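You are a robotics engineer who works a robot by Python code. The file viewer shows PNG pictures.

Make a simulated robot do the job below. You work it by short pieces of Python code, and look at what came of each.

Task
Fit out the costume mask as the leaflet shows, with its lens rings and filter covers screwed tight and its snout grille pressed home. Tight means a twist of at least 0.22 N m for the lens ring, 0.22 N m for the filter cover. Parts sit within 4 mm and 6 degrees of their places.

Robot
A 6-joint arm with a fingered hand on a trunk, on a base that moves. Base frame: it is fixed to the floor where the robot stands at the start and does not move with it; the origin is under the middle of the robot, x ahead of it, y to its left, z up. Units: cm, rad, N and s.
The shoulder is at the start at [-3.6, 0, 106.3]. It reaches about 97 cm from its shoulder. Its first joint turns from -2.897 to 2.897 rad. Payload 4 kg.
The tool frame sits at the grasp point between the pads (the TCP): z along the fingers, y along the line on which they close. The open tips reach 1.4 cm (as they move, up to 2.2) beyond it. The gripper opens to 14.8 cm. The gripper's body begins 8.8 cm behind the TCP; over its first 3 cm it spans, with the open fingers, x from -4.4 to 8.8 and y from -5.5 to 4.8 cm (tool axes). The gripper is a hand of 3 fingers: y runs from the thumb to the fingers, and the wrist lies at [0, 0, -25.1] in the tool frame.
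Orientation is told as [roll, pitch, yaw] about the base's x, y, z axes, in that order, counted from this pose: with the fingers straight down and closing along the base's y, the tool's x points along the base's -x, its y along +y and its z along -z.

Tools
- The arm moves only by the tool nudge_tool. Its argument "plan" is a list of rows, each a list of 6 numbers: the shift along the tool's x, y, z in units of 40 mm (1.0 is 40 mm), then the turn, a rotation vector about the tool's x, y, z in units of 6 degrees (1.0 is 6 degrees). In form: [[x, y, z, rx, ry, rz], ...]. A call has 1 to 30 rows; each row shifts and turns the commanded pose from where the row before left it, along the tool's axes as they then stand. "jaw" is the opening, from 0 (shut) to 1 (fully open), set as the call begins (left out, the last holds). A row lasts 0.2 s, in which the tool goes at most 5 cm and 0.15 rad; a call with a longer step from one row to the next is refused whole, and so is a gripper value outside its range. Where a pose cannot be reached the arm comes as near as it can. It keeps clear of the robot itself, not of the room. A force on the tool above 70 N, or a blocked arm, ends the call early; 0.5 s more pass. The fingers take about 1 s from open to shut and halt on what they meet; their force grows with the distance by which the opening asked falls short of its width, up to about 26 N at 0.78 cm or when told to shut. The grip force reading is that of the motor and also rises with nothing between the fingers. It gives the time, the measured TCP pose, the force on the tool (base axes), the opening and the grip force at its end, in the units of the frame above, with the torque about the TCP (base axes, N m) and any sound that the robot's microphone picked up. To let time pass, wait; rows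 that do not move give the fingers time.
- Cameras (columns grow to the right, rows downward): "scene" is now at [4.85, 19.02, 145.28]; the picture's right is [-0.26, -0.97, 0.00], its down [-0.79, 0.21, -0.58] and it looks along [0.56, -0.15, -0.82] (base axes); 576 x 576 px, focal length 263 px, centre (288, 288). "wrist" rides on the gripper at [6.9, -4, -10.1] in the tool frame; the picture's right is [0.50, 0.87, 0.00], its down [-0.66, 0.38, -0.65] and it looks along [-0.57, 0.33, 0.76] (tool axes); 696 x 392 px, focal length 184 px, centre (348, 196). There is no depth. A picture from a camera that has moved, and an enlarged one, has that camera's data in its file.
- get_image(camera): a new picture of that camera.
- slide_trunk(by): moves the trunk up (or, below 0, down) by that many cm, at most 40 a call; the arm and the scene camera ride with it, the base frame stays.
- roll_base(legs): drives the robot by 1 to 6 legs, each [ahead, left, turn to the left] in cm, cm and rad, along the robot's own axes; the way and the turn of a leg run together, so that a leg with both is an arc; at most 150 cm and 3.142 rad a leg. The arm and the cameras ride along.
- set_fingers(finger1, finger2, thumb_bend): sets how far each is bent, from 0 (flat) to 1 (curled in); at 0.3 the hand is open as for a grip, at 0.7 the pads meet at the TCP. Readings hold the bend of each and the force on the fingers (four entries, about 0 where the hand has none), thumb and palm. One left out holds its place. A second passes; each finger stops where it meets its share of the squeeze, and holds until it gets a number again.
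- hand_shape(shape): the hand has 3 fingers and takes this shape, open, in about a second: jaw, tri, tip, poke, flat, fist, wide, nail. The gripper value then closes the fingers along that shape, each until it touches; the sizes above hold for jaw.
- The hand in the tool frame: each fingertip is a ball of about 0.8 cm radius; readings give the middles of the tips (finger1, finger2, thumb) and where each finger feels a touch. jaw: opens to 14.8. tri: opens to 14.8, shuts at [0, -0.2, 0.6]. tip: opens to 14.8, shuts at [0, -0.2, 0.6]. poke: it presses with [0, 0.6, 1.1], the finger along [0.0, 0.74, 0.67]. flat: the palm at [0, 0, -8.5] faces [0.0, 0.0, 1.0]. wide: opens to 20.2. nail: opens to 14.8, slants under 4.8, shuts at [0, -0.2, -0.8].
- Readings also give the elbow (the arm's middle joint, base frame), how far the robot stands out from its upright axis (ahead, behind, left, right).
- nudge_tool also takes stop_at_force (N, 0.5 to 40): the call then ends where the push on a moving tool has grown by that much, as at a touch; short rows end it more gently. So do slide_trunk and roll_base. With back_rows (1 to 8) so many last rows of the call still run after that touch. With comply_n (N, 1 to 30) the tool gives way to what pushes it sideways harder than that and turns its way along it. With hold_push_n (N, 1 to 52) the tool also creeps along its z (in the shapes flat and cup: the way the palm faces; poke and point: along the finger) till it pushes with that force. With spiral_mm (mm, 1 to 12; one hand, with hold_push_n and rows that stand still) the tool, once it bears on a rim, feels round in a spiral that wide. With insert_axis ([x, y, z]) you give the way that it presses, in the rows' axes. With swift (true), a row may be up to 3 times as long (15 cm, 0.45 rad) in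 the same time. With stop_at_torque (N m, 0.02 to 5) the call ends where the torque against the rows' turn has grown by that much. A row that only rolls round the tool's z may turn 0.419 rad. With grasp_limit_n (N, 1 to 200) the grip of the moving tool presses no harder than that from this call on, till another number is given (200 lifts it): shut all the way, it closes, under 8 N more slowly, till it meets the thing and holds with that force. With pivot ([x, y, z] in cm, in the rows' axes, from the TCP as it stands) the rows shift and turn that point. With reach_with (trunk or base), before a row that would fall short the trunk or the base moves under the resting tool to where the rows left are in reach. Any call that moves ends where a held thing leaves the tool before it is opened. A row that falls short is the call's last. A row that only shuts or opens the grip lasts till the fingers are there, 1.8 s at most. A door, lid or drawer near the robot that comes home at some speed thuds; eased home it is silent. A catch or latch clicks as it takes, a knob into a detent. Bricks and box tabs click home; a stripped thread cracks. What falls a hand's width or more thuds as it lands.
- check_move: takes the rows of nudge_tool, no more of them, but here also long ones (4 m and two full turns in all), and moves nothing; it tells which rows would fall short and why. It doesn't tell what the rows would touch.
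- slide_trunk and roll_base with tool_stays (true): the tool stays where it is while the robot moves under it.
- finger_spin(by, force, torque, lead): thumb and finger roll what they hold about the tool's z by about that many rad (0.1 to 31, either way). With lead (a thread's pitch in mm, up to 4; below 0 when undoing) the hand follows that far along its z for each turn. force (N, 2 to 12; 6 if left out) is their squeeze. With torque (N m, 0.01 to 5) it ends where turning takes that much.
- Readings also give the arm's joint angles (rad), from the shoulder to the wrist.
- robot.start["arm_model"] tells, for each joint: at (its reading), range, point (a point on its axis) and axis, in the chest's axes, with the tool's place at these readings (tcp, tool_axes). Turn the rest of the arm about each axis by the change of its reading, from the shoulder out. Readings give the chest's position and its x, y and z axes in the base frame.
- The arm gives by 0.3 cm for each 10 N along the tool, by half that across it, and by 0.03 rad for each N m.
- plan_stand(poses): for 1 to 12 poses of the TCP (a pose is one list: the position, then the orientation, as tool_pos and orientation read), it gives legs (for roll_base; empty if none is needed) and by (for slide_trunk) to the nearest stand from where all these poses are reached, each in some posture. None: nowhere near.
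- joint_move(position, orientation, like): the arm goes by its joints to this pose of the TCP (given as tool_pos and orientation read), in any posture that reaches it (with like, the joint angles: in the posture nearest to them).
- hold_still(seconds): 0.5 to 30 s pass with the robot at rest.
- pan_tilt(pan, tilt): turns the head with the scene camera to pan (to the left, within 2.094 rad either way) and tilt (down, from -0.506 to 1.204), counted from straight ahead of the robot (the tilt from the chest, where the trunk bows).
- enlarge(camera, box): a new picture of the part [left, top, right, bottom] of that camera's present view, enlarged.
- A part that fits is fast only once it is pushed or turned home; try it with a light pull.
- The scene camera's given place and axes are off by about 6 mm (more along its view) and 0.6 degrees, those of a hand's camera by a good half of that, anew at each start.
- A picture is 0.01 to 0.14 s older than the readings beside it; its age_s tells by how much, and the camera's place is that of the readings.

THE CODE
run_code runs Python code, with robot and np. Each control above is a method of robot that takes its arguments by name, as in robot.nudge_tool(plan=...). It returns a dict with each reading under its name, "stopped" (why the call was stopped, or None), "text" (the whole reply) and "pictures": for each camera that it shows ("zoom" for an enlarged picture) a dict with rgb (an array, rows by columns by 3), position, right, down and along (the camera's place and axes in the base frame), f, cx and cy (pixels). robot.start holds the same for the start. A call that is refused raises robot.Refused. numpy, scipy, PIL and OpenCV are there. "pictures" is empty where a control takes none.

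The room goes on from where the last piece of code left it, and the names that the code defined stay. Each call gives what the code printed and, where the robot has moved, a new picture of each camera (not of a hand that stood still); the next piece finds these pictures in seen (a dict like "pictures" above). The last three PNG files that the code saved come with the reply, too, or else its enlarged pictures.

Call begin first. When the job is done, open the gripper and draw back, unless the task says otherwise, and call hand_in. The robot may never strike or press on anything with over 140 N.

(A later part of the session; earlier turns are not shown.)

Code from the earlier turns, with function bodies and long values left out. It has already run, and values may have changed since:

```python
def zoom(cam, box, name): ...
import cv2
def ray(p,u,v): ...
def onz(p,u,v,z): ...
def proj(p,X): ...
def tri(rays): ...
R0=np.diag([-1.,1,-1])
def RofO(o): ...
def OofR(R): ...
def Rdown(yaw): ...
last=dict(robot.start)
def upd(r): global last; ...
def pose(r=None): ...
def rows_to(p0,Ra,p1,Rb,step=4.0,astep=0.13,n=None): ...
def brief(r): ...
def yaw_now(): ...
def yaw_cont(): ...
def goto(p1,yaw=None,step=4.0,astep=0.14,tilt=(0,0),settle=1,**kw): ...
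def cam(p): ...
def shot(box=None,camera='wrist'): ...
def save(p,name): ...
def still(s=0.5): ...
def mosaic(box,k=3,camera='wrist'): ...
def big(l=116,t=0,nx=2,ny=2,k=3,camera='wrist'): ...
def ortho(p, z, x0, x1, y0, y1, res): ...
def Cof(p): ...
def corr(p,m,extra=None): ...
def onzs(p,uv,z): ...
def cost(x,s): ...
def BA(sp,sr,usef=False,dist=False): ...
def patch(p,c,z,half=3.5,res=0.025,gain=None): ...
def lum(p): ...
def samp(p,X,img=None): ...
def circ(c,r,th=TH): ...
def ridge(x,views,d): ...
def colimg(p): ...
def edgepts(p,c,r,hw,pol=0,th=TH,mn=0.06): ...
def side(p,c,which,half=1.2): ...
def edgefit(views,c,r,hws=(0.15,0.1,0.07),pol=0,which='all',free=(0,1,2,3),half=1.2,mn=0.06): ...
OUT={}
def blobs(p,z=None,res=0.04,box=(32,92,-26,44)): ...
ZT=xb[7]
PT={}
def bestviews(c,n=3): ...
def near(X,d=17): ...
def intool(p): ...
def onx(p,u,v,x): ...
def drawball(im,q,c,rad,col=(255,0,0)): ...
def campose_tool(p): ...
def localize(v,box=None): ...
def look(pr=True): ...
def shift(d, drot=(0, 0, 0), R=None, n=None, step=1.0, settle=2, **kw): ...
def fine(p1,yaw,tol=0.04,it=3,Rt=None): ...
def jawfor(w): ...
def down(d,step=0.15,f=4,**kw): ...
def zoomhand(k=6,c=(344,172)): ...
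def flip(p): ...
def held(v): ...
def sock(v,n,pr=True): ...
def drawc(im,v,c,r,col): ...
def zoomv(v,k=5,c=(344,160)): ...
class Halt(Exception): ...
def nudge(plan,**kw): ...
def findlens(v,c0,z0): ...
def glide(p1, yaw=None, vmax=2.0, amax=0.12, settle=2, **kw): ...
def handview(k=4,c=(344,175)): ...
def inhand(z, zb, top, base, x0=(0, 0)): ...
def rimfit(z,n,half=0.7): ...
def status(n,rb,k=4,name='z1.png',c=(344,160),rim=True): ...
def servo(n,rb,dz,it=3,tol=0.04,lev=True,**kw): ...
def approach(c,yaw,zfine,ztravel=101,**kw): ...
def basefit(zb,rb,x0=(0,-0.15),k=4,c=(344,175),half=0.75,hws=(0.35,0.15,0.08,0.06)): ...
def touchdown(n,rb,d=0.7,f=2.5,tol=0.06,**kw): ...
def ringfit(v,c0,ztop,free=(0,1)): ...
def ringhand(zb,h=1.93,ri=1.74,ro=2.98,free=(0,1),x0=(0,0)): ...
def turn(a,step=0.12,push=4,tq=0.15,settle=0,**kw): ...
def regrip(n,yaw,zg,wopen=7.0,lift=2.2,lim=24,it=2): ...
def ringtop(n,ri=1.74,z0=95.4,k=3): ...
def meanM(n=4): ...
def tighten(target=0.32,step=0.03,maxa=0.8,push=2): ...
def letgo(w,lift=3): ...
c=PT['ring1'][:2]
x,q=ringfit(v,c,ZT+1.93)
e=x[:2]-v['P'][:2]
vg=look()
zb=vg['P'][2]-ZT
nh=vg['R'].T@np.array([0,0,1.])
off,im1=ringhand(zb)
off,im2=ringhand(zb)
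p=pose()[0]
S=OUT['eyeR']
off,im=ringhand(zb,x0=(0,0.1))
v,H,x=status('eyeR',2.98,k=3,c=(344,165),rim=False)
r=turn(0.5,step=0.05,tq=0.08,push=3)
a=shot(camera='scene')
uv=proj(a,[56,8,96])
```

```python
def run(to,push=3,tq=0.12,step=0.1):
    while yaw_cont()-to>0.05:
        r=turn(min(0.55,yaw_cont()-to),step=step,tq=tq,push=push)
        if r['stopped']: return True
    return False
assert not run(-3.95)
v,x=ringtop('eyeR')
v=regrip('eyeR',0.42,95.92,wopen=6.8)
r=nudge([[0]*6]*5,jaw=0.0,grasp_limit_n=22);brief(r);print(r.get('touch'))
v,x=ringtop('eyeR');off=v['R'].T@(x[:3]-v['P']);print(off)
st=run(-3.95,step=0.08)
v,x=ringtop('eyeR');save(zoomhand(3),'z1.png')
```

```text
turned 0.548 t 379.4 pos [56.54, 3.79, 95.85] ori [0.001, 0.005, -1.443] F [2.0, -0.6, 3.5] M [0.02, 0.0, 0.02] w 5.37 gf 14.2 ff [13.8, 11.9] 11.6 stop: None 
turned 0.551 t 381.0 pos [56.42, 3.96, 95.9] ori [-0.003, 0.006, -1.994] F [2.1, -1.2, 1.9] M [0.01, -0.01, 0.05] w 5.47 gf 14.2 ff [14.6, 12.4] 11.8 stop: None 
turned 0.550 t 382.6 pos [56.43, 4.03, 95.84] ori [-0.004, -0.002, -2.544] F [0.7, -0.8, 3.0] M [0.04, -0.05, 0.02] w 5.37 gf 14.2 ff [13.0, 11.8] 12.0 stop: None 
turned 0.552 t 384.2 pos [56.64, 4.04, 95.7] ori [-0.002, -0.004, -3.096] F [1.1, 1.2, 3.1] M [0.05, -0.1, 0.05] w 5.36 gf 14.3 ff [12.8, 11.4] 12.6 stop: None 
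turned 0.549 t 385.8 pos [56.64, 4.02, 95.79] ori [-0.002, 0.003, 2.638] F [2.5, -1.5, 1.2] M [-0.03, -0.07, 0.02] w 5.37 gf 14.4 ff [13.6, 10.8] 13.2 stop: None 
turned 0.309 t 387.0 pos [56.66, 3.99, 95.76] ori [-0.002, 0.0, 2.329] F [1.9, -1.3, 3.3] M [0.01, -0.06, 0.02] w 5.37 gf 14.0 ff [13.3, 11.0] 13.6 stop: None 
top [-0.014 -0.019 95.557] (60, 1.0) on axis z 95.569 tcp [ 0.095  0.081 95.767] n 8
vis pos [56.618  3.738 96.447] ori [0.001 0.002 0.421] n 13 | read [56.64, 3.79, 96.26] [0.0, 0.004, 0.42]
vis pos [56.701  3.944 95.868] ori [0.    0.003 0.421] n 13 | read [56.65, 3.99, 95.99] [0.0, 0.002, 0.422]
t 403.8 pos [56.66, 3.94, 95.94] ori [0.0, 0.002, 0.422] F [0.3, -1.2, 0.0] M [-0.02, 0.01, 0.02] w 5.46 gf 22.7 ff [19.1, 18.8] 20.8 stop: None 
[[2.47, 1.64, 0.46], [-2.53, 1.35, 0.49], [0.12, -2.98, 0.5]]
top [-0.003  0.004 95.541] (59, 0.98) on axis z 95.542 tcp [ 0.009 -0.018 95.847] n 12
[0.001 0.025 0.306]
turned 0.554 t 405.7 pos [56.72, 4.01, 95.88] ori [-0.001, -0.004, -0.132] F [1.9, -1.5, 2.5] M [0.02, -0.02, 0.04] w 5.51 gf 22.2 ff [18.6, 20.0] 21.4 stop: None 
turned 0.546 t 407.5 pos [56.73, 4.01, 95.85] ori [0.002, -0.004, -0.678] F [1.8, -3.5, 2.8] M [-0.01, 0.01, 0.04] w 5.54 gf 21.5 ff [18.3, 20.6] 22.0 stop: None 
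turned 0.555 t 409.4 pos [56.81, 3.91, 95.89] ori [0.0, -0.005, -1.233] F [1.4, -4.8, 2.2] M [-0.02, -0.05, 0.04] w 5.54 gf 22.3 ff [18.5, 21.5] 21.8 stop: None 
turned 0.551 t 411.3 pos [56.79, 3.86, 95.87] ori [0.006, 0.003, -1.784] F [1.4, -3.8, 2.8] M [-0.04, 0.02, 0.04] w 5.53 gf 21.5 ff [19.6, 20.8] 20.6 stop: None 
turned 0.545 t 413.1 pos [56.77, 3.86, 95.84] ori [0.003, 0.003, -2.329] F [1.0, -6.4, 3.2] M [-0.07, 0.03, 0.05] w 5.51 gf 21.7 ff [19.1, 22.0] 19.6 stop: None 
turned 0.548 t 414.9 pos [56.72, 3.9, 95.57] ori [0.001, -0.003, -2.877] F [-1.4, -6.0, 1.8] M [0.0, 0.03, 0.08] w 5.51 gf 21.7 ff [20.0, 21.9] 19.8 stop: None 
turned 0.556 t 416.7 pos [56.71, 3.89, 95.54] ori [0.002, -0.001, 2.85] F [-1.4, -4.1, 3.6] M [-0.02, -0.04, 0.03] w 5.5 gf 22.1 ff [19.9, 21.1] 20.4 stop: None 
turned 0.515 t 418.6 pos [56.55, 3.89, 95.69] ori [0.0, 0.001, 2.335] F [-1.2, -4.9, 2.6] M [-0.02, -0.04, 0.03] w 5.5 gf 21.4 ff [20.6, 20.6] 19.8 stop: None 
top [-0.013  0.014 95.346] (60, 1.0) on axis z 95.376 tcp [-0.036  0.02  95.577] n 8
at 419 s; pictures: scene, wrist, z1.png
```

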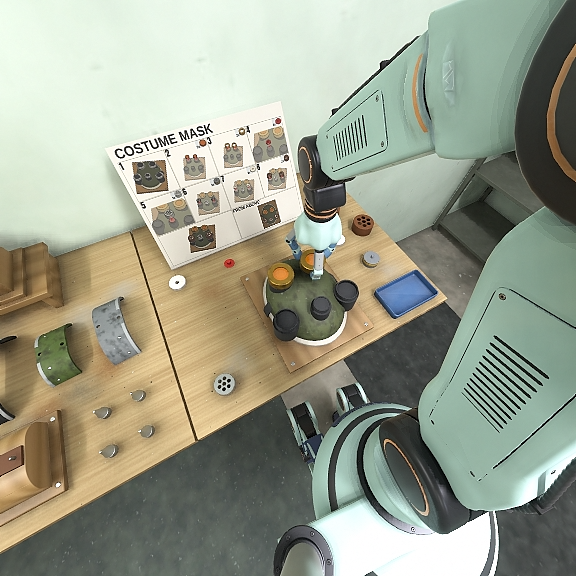

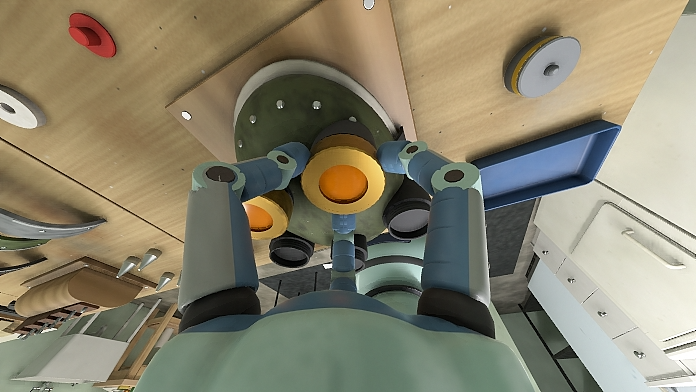

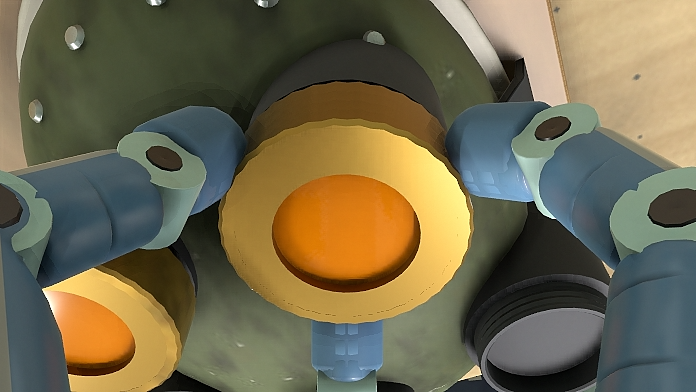

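```python
v=regrip('eyeR',0.5,95.65,wopen=6.8)
r=nudge([[0]*6]*5,jaw=0.0,grasp_limit_n=24);brief(r);print(r.get('touch'))
v,x=ringtop('eyeR');off=v['R'].T@(x[:3]-v['P']);print(off)
st=run(-1.5,step=0.06,tq=0.13)
assert st
m=tighten(0.315);v,x=ringtop('eyeR');save(zoomhand(3),'z1.png');print(last.get('touch'))
```

```text
vis pos [56.544  3.872 96.186] ori [-0.    -0.002  0.502] n 12 | read [56.55, 3.94, 96.17] [0.0, -0.001, 0.504]
vis pos [56.685  3.915 95.649] ori [-0.    -0.003  0.502] n 13 | read [56.64, 3.88, 95.6] [0.0, -0.001, 0.504]
t 436.7 pos [56.67, 3.84, 95.56] ori [0.0, -0.002, 0.501] F [0.6, 0.0, 0.1] M [0.04, 0.01, -0.04] w 5.25 gf 24.2 ff [21.7, 21.4] 22.8 stop: None 
[[2.61, 1.42, 0.58], [-2.54, 1.42, 0.62], [0.05, -2.94, 0.63]]
top [-0.003 -0.014 95.359] (60, 1.0) on axis z 95.338 tcp [ 0.005 -0.043 95.56 ] n 12
[-0.007  0.029  0.201]
turned 0.460 t 439.3 pos [56.56, 3.88, 95.45] ori [-0.001, -0.001, 0.041] F [0.8, 0.5, 0.6] M [-0.02, -0.02, 0.07] w 5.27 gf 23.6 ff [22.9, 22.7] 23.7 stop: stopped in row 9: the torque grew by the amount asked; the commanded pose is now the measured one 
start [-0.022  0.018  0.075] [-0.1    0.375  2.55 ]
a 0.025 M [-0.02   0.002  0.158] F [-0.525 -0.325  2.475] [23.3, 22.3, 0.0, 0.0, 24.0, 0.0] 5.27
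a 0.053 M [-0.002  0.01   0.18 ] F [-0.125 -0.05   2.7  ] [22.3, 22.7, 0.1, 0.0, 24.3, 0.0] 5.27
a 0.078 M [ 0.005 -0.005  0.208] F [-0.45  -0.325  2.5  ] [22.5, 22.5, 0.0, 0.0, 24.2, 0.1] 5.26
a 0.112 M [0.    0.022 0.235] F [ 0.1  -0.25  2.6 ] [22.4, 22.0, 0.0, 0.0, 24.4, 0.0] 5.26
a 0.145 M [-0.002  0.     0.275] F [ 0.35  -0.5    2.725] [22.5, 21.6, 0.1, 0.0, 24.4, 0.0] 5.29
a 0.167 M [-0.002  0.018  0.302] F [ 0.175 -0.125  2.675] [22.7, 21.4, 0.0, 0.0, 24.5, 0.0] 5.29
a 0.201 M [-0.02  -0.003  0.365] F [-0.025  0.125  2.6  ] [22.5, 21.5, 0.0, 0.0, 24.6, 0.1] 5.3
top [-0.02  -0.    95.327] (59, 0.97) on axis z 95.301 tcp [-0.014 -0.004 95.492] n 11
[[2.61, 1.39, 0.54], [-2.49, 1.41, 0.57], [0.03, -2.8, 0.54]]
at 453 s; pictures: scene, wrist, z1.png
```

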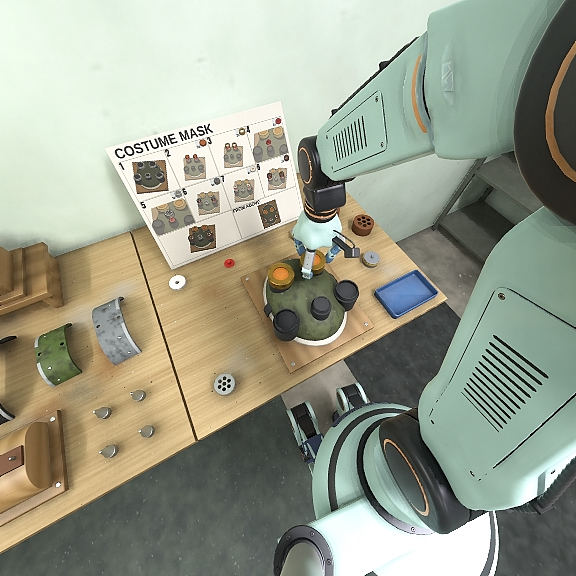

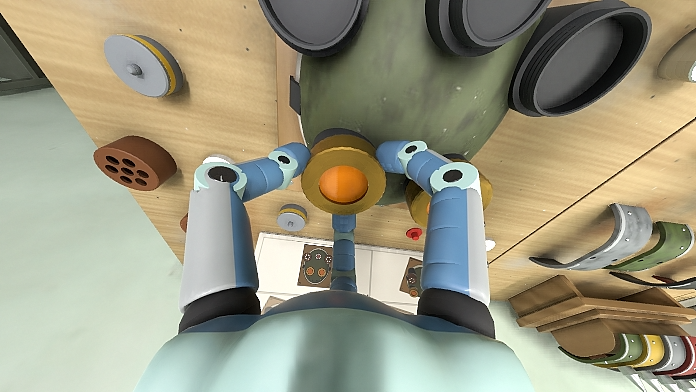

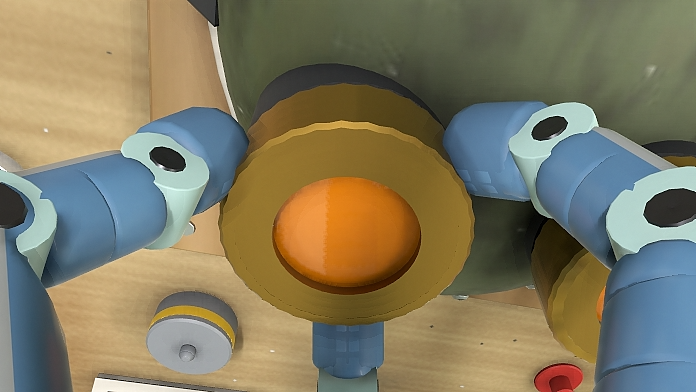

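```python
letgo(6.8);glide([56.7,3.9,102],vmax=3)
r=upd(robot.hand_shape(shape='nail'));r=nudge([[0]*6]*4,jaw=jawfor(2.2));print(r['width'],r['fingertips'])
c=PT['valve'][:2]
v=approach(c,-1.43,87.4,ztravel=101)
def valvefit(z,c0,z0):
    a,qa=edgefit([z],[c0[0],c0[1],z0+1.37],0.564,hws=(0.25,0.12,0.06),which='far',half=1.7,free=(0,1))
    b,qb=edgefit([z],[a[0],a[1],z0+0.3],1.43,hws=(0.12,0.08,0.05),which='far',half=1.5,free=(0,1))
    d,qd=edgefit([z],[a[0],a[1],z0],1.38,hws=(0.12,0.08,0.05),which='near',half=0.6,free=(0,1))
    print('stem',a,qa,'disc',b,qb,'base',d,qd)
    im=z['rgb'].copy()
    for x,col in((a,(0,0,255)),(b,(0,255,0)),(d,(255,255,0))): drawc(im,z,x[:3],x[3],col)
    return a,b,d,im
a,b,d,im=valvefit(zoomv(v,5,(344,170)),c,ZT);save(im,'z1.png');save(v,'z2.png')
```

```text
t 455.3 pos [56.66, 3.94, 95.51] ori [-0.003, -0.004, -0.172] F [0.7, -0.3, 0.6] M [0.01, 0.0, 0.02] w 6.75 gf 0.1 ff [0.0, 0.0] 0.1 stop: None 
2.15 [[1.62, 1.03, -0.84], [-1.71, 0.86, -0.75], [0.01, -1.88, -0.77]]
vis pos [69.944 22.555 88.118] ori [ 0.001  0.001 -1.433] n 5 | read [70.03, 22.62, 88.17] [0.001, 0.0, -1.431]
vis pos [70.237 22.447 87.395] ori [ 0.002  0.002 -1.433] n 5 | read [70.2, 22.5, 87.4] [0.001, 0.002, -1.431]
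vis pos [70.13  22.489 87.418] ori [ 0.001  0.001 -1.433] n 5 | read [70.12, 22.52, 87.29] [0.001, 0.002, -1.431]
stem [70.158 22.348 85.819  0.564] (54, 0.74) disc [70.154 22.429 84.749  1.43 ] (38, 0.95) base [70.202 22.359 84.449  1.38 ] (60, 1.0)
at 468 s; pictures: scene, wrist, z1.png, z2.png
```

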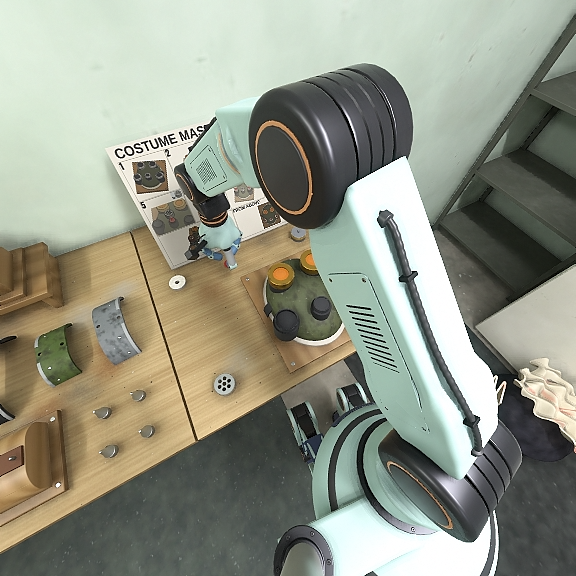

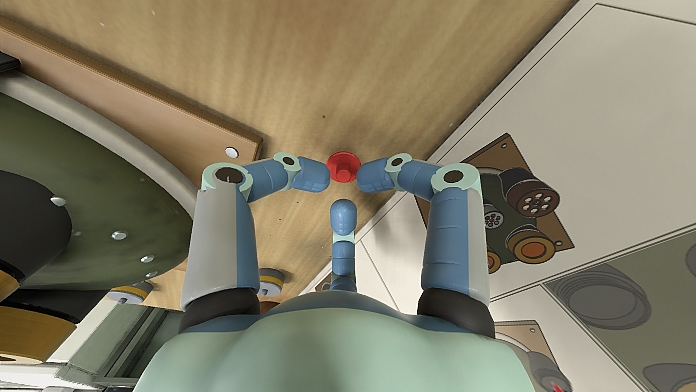

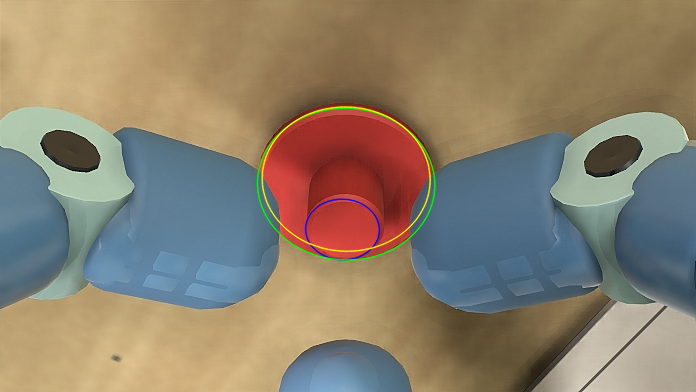

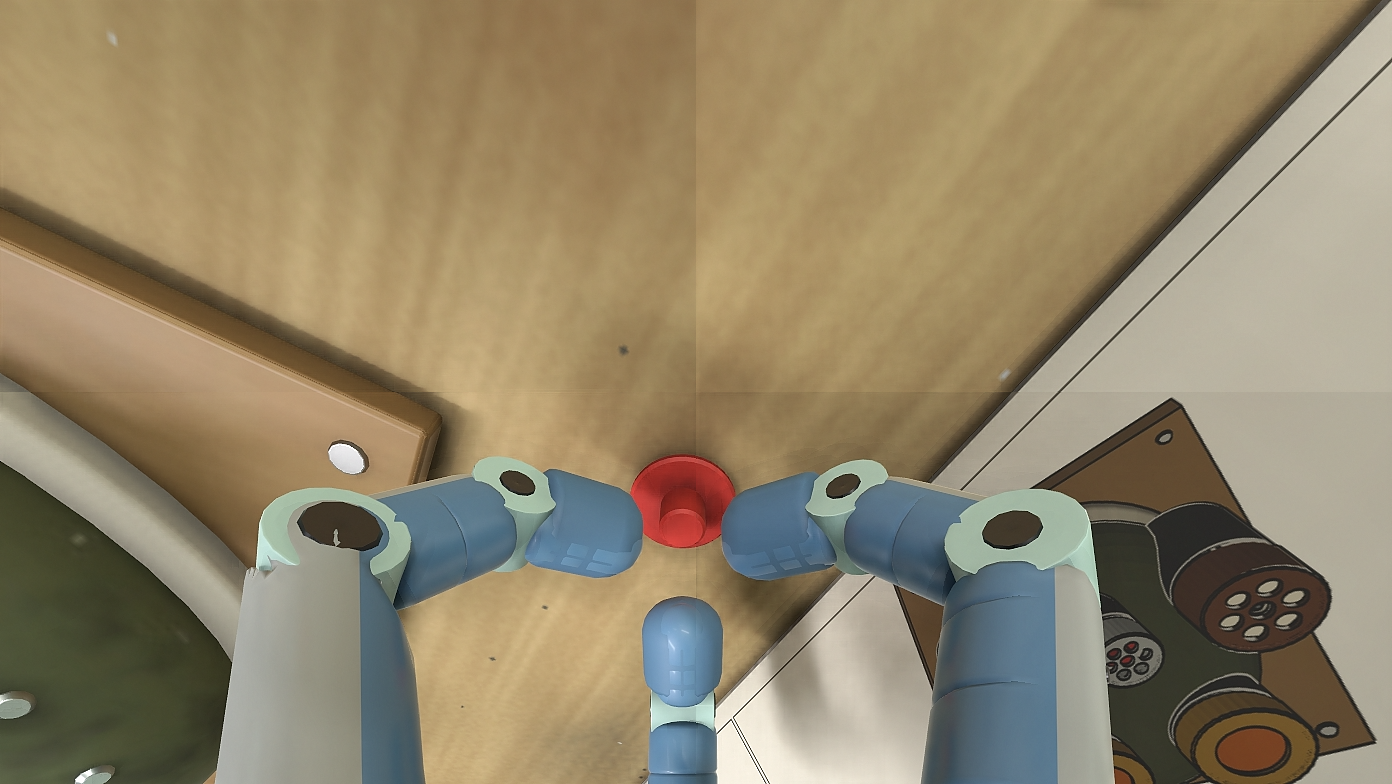

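```python
r=nudge([[0]*6]*3,jaw=jawfor(1.7));print(r['width'])
r=shift([0.02,-0.05,-1.5],step=0.3,stop_at_force=3,settle=0);brief(r)
r=down(0.75,0.06,2.5);brief(r);print(r.get('touch'),r['fingertips'])
v=look();save(zoomhand(5,(344,180)),'z1.png')
```

```text
1.66
t 470.9 pos [70.15, 22.35, 85.9] ori [0.001, 0.002, -1.431] F [0.6, -0.3, 0.3] M [0.04, -0.02, 0.02] w 1.67 gf 0.1 ff [0.0, 0.0] 0.1 stop: None 
t 473.7 pos [70.2, 22.52, 85.31] ori [0.001, 0.002, -1.431] F [-0.5, 0.0, 1.5] M [0.01, -0.02, 0.01] w 1.67 gf 0.1 ff [0.4, 0.3] 0.0 stop: None 
[[0.76, 0.82, -0.01], [-0.92, 0.58, -0.21], None] [[1.32, 0.84, -0.88], [-1.41, 0.8, -0.8], [0.06, -1.65, -0.81]]
vis pos [70.127 22.406 85.258] ori [-0.     0.001 -1.433] n 5 | read [70.2, 22.52, 85.31] [0.001, 0.002, -1.431]
at 474 s; pictures: scene, wrist, z1.png
```

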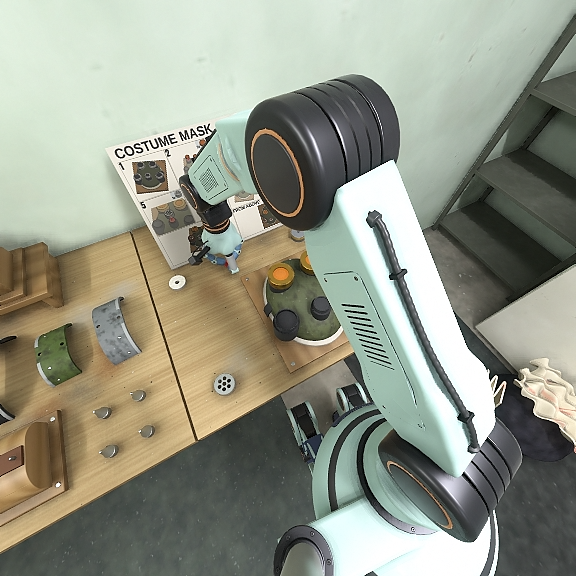

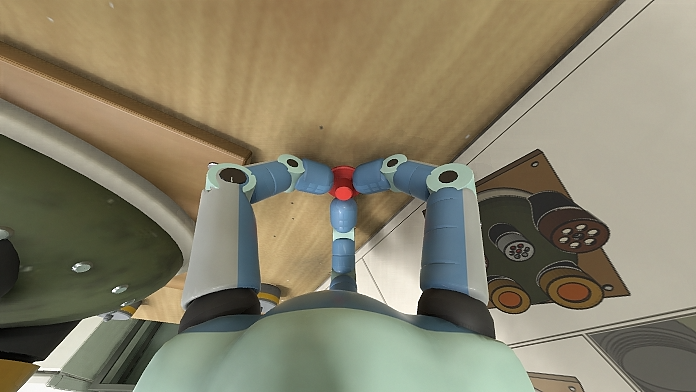

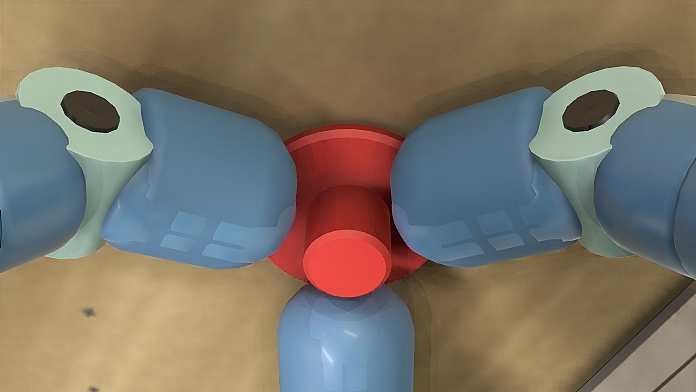

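```python
r=nudge([[0]*6]*5,jaw=0.0,grasp_limit_n=5);brief(r);print(r.get('touch'),r['fingertips'])
vg=look();zb=vg['P'][2]-ZT;print(zb);nh=vg['R'].T@np.array([0,0,1.]);ims=[zoomhand(6,(344,182))['rgb']]
r=shift([0,0,1.0],step=0.3);r=still(3);brief(r);print(r.get('touch'));ims.append(zoomhand(6,(344,182))['rgb'])
r=still(6);brief(r);print(r.get('touch'));ims.append(zoomhand(6,(344,182))['rgb'])
def valvehand(zb):
    z=handview(6,(344,182))
    a,qa=edgefit([z],[0,0,-zb+1.33],0.6,hws=(0.25,0.12,0.06),which='far',half=1.7,free=(0,1))
    d,qd=edgefit([z],[a[0],a[1],-zb+0.05],1.43,hws=(0.2,0.1,0.05),which='near',half=0.45,free=(0,1))
    im=z['rgb'].copy();drawc(im,z,a[:3],a[3],(0,0,255));drawc(im,z,d[:3],d[3],(255,255,0));print('stem',a,qa,'base',d,qd)
    return a,d,im
a,d,im=valvehand(zb);ims.append(im)
save(np.vstack([np.hstack(ims[:2]),np.hstack(ims[2:])]),'z1.png')
```

```text
t 474.9 pos [70.2, 22.53, 85.26] ori [0.001, 0.0, -1.431] F [-0.7, -0.4, -0.2] M [0.01, 0.0, -0.02] w 1.0 gf 4.7 ff [3.6, 4.0] 3.3 stop: None 
[[0.5, 0.36, -0.81], [-0.61, 0.35, -0.74], [-0.02, -0.61, -0.9]] [[1.1, 0.67, -0.84], [-1.05, 0.66, -0.95], [-0.03, -1.26, -0.88]]
vis pos [70.134 22.444 85.207] ori [-0.     0.001 -1.433] n 4 | read [70.2, 22.53, 85.26] [0.001, 0.0, -1.431]
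0.7579023989728597
t 479.2 pos [70.16, 22.33, 86.27] ori [0.001, 0.002, -1.431] F [0.3, -0.1, -0.2] M [-0.02, 0.01, 0.02] w 0.99 gf 4.8 ff [3.0, 3.7] 3.8 stop: None 
[[0.54, 0.29, -0.83], [-0.63, 0.29, -0.83], [-0.05, -0.56, -0.84]]
t 485.2 pos [70.16, 22.33, 86.27] ori [0.001, 0.002, -1.431] F [0.3, 0.2, 0.2] M [0.0, -0.01, -0.01] w 1.0 gf 5.2 ff [3.6, 3.8] 3.7 stop: None 
[[0.58, 0.3, -0.82], [-0.54, 0.31, -0.86], [0.01, -0.57, -0.87]]
stem [ 0.027 -0.001  0.572  0.6  ] (52, 0.85) base [ 0.113  0.048 -0.708  1.43 ] (60, 0.97)
at 485 s; pictures: scene, wrist, z1.png
```

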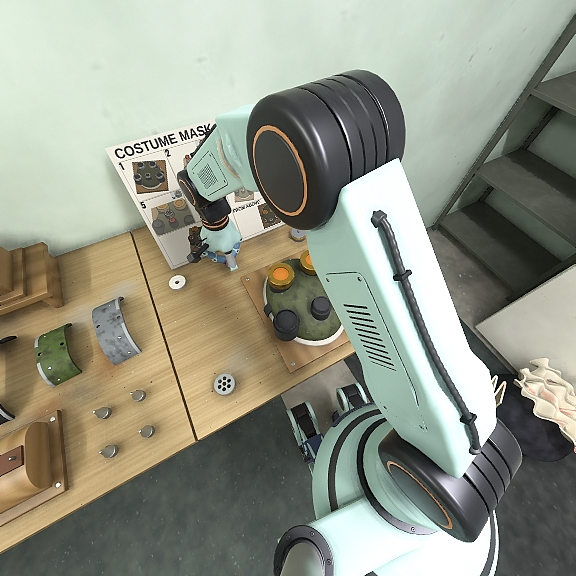

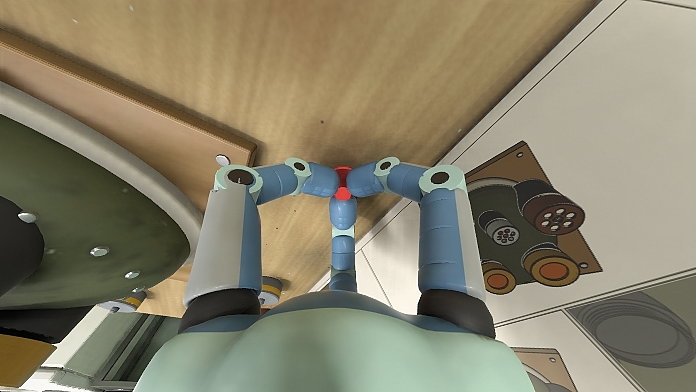

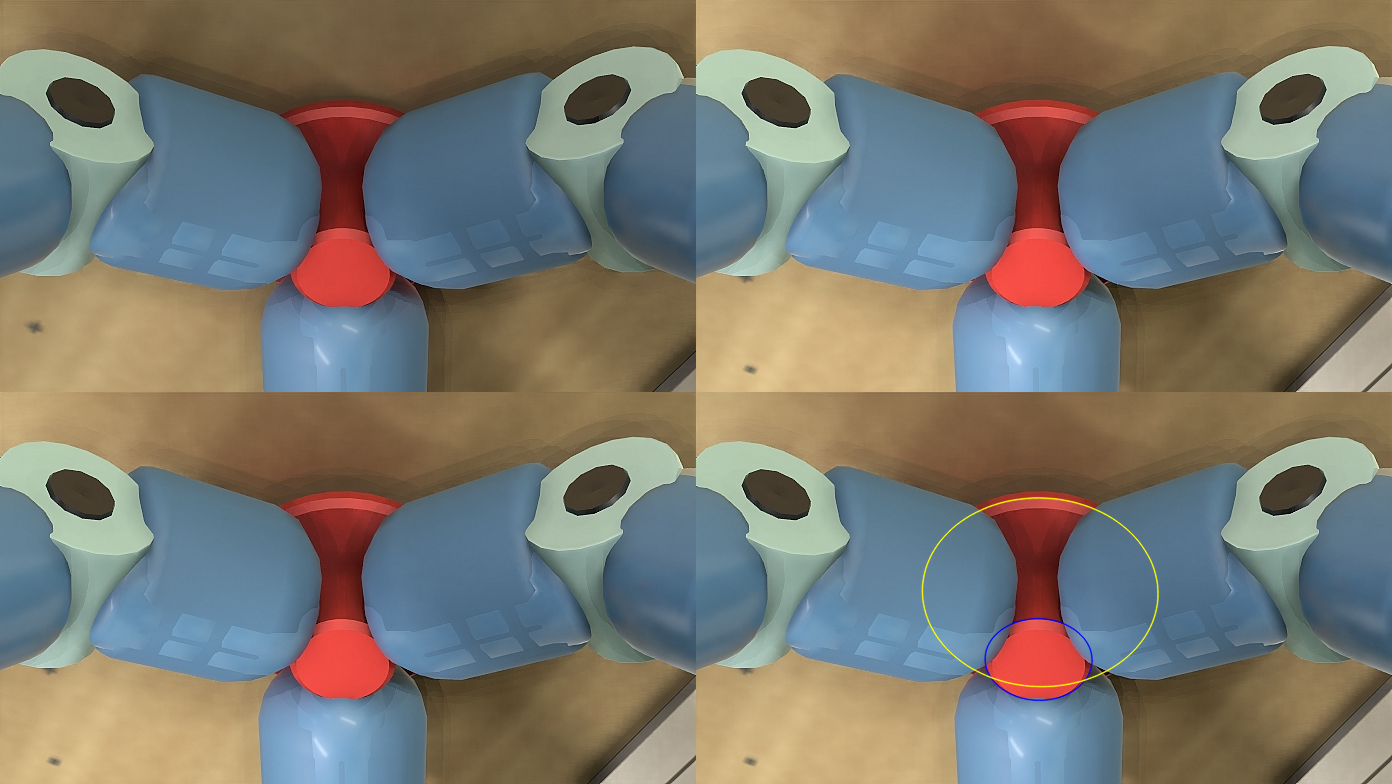

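```python
off=R0@np.array([a[0],a[1],-zb]);p=pose()[0];S=OUT['snout']
glide([p[0]-1,p[1],98.5],vmax=1.8,settle=0);r=glide([S[0],S[1],98.5],-1.43,vmax=2.2);r=glide([S[0],S[1],S[2]+zb+1.2],-1.43,vmax=0.8);brief(r)
a,d,im=valvehand(zb);save(im,'z2.png');off=R0@np.array([a[0],a[1],-zb])
v,H=servo('snout',1.43,0.25,k=5,c=(344,170))
```

```text
t 493.4 pos [45.57, 6.65, 97.11] ori [0.001, 0.001, -1.423] F [0.3, -0.5, -0.1] M [0.0, -0.02, -0.01] w 1.01 gf 5.3 ff [3.0, 3.6] 4.1 stop: None 
stem [0.033 0.009 0.572 0.6  ] (53, 0.96) base [ 0.04   0.015 -0.708  1.43 ] (60, 1.0)
vis pos [45.47   6.633 97.198] ori [ 0.002  0.002 -1.423] n 7 | read [45.57, 6.65, 97.11] [0.001, 0.001, -1.423]
held-map [-0.108  0.067  1.186] rim seen-map [ 0.026 -0.024] (43, 0.93)
vis pos [45.582  6.525 96.238] ori [ 0.003  0.002 -1.423] n 6 | read [45.59, 6.6, 96.26] [0.003, 0.001, -1.423]
held-map [ 0.004 -0.041  0.226] rim seen-map [ 0.023 -0.025] (54, 0.98)
vis pos [45.563  6.528 96.24 ] ori [ 0.002  0.001 -1.423] n 6 | read [45.58, 6.6, 96.26] [0.003, 0.001, -1.423]
held-map [-0.016 -0.038  0.228] rim seen-map [ 0.022 -0.026] (54, 0.93)
vis pos [45.562  6.529 96.24 ] ori [ 0.002  0.001 -1.423] n 6 | read [45.58, 6.6, 96.26] [0.003, 0.001, -1.423]
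held-map [-0.017 -0.037  0.228] rim seen-map [ 0.023 -0.024] (56, 0.93)
at 496 s; pictures: scene, wrist, z2.png, z1.png
```

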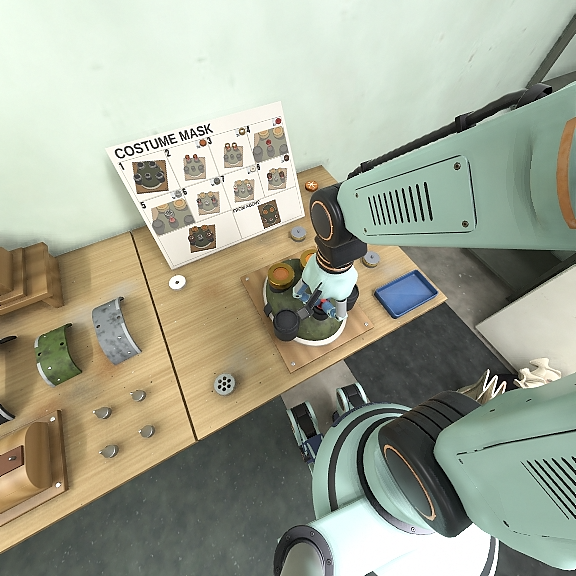

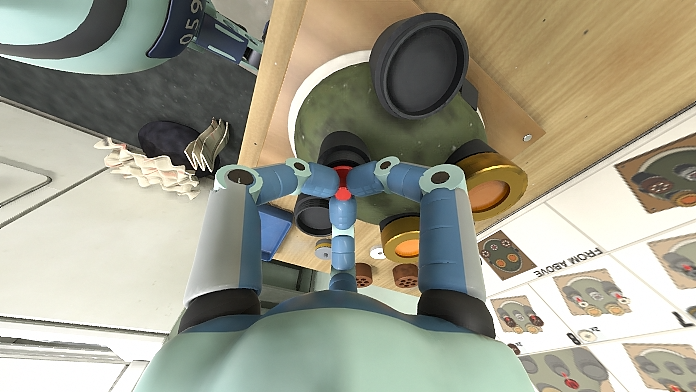

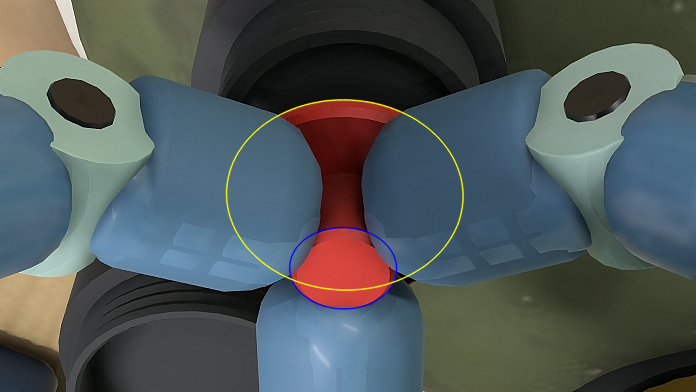

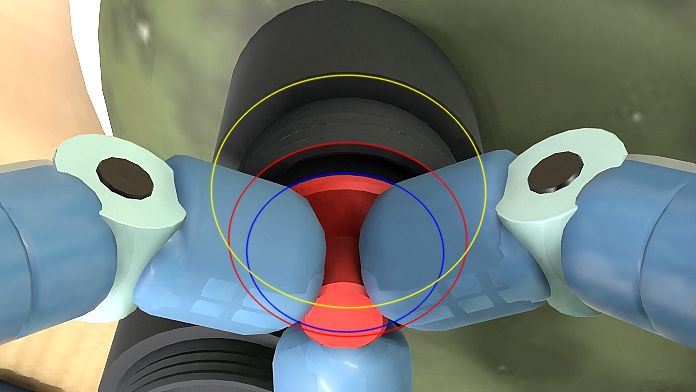

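```python
v,H=touchdown('snout',1.43,d=0.75,f=2.5,tol=0.09,k=5,c=(344,170));print(last.get('touch'))
```

```text
t 498.6 pos [45.57, 6.44, 95.73] ori [0.003, 0.001, -1.423] F [0.2, 0.0, 1.5] M [0.0, 0.0, -0.02] w 0.89 gf 5.2 ff [4.1, 4.1] 3.8 stop: stopped in row 12: the force on the tool changed by as much as was asked; the commanded pose now lies on the row's line, as far along as the tool got 
vis pos [45.569  6.524 95.741] ori [ 0.003  0.002 -1.423] n 6 | read [45.57, 6.44, 95.73] [0.003, 0.001, -1.423]
held-map [-0.009 -0.042 -0.271] rim seen-map [ 0.013 -0.029] (37, 0.92)
[[0.62, 0.4, -0.6], [-0.52, 0.29, -0.77], [0.04, -0.59, -0.81]]
at 499 s; pictures: scene, wrist, z1.png
```

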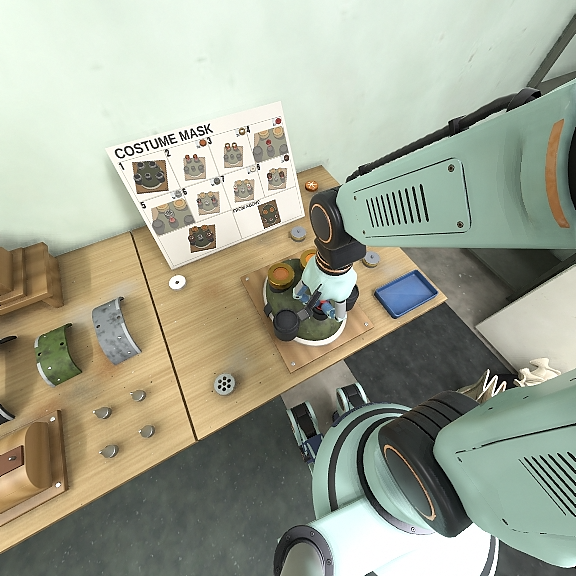

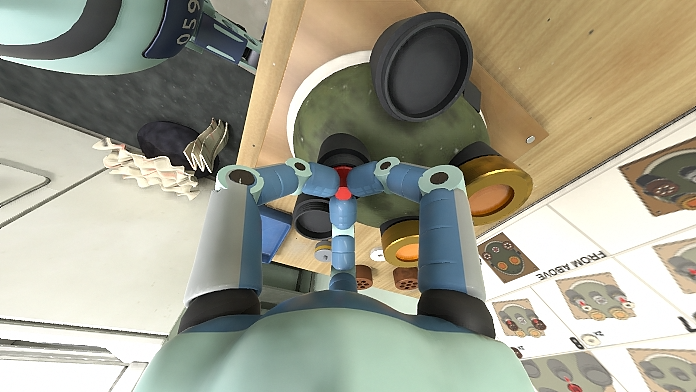

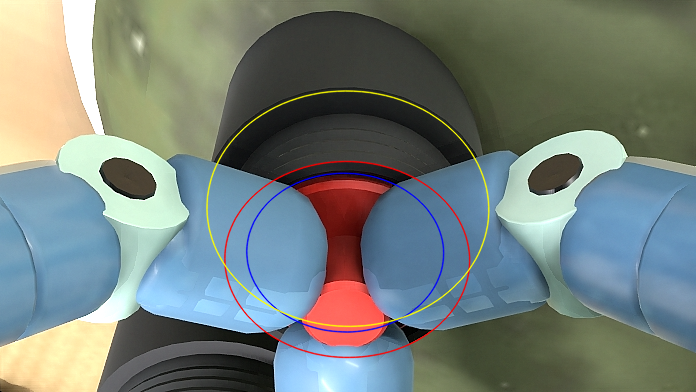

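```python
nudge([[0]*6]*3,grasp_limit_n=2)
shift([0,0,0.08],settle=0)
r=nudge([[0]*6]*4,jaw=jawfor(2.0));brief(r)
r=shift([0,0,2.5],step=0.5);r=nudge([[0]*6]*3,jaw=jawfor(4.0))
v=look();z=zoomv(v,5,(344,160));S=OUT['snout'];im=np.clip(z['rgb']*1.2,0,255).astype(np.uint8)
drawc(im,z,S[:3],S[3],(0,255,0));drawc(im,z,S[:3]+[0,0,1.05],0.6,(0,0,255));save(im,'z1.png')
```

```text
t 501.5 pos [45.59, 6.5, 95.78] ori [0.003, 0.001, -1.423] F [0.5, 0.3, 0.0] M [-0.01, 0.0, -0.02] w 1.91 gf 0.0 ff [0.1, 0.0] 0.1 stop: None 
vis pos [45.545  6.53  98.25 ] ori [ 0.003  0.001 -1.423] n 8 | read [45.5, 6.52, 98.24] [0.003, 0.001, -1.423]
at 504 s; pictures: scene, wrist, z1.png
```

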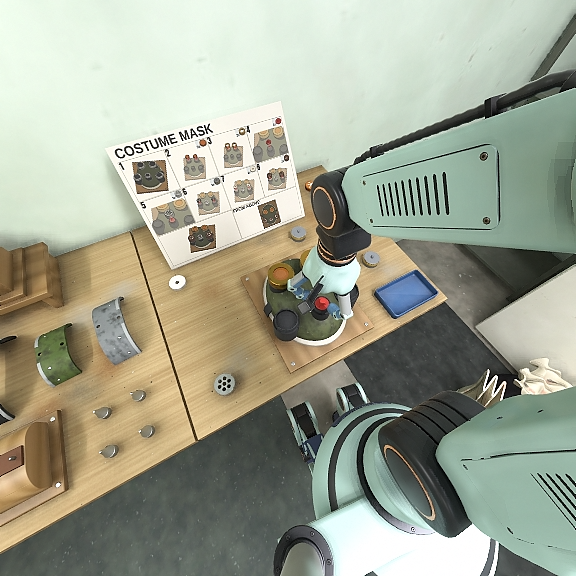

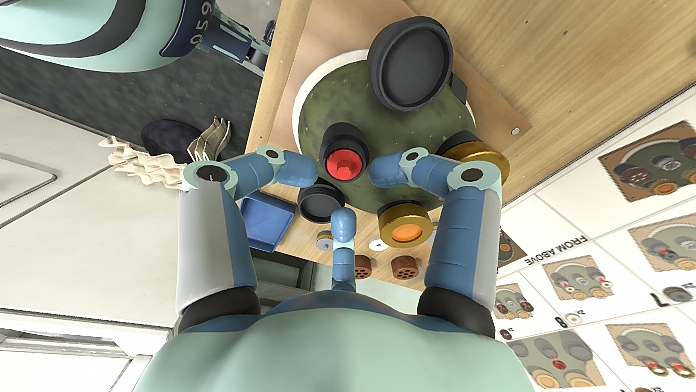

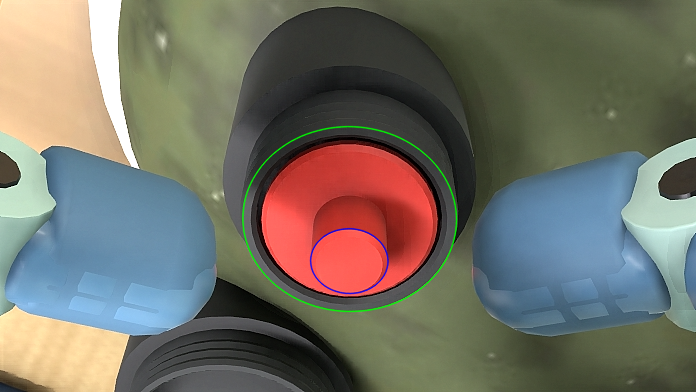

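```python
glide([52,8,103],-0.9,vmax=3.5);r=upd(robot.hand_shape(shape='jaw'))
glide([68,7,101],-0.38,vmax=4)
v=look();save(big(116,130,2,2),'z1.png')
p,R=pose();c=PT['grille']
print(robot.check_move(plan=rows_to(p,R,[c[0],c[1],87],Rdown(-1.0),n=8))['text'])
```

```text
vis pos [ 67.919   7.133 100.895] ori [ 0.001  0.002 -0.378] n 17 | read [67.94, 7.18, 100.93] [0.002, 0.002, -0.377]
every row is in reach
fingertips at the last pose, as now bent (base frame): [[38.7, 38.6, 86.3], [46.3, 26.8, 86.4], [32.1, 26.1, 86.3]]
at 509 s; pictures: scene, wrist, z1.png
```

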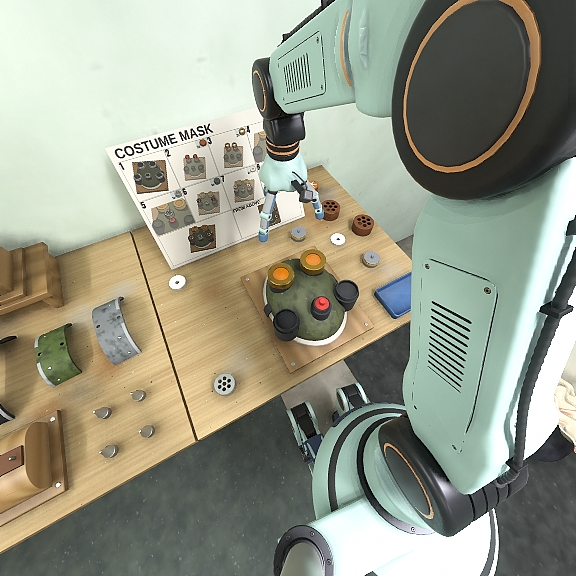

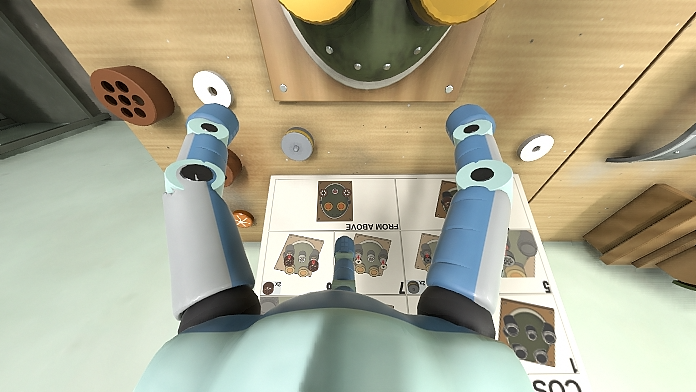

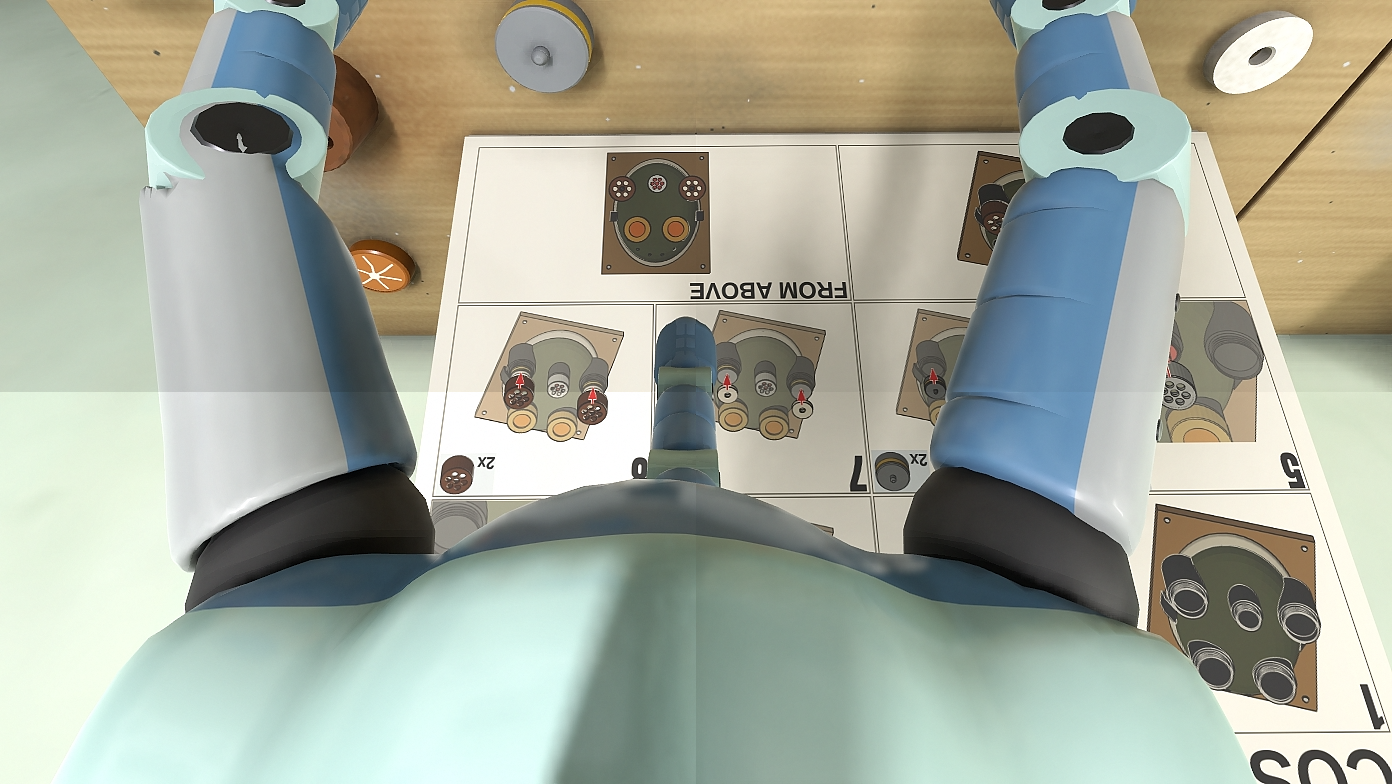

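```python
z=shot([290,170,380,221]);a=cv2.resize(z['rgb'][::-1,::-1],None,fx=2,fy=2,interpolation=cv2.INTER_CUBIC);save(a,'z1.png')
z=shot([335,232,435,298]);a=cv2.resize(z['rgb'][::-1,::-1],None,fx=2,fy=2,interpolation=cv2.INTER_CUBIC);save(a,'z2.png')
```

```text
at 509 s; pictures: z1.png, z2.png
```

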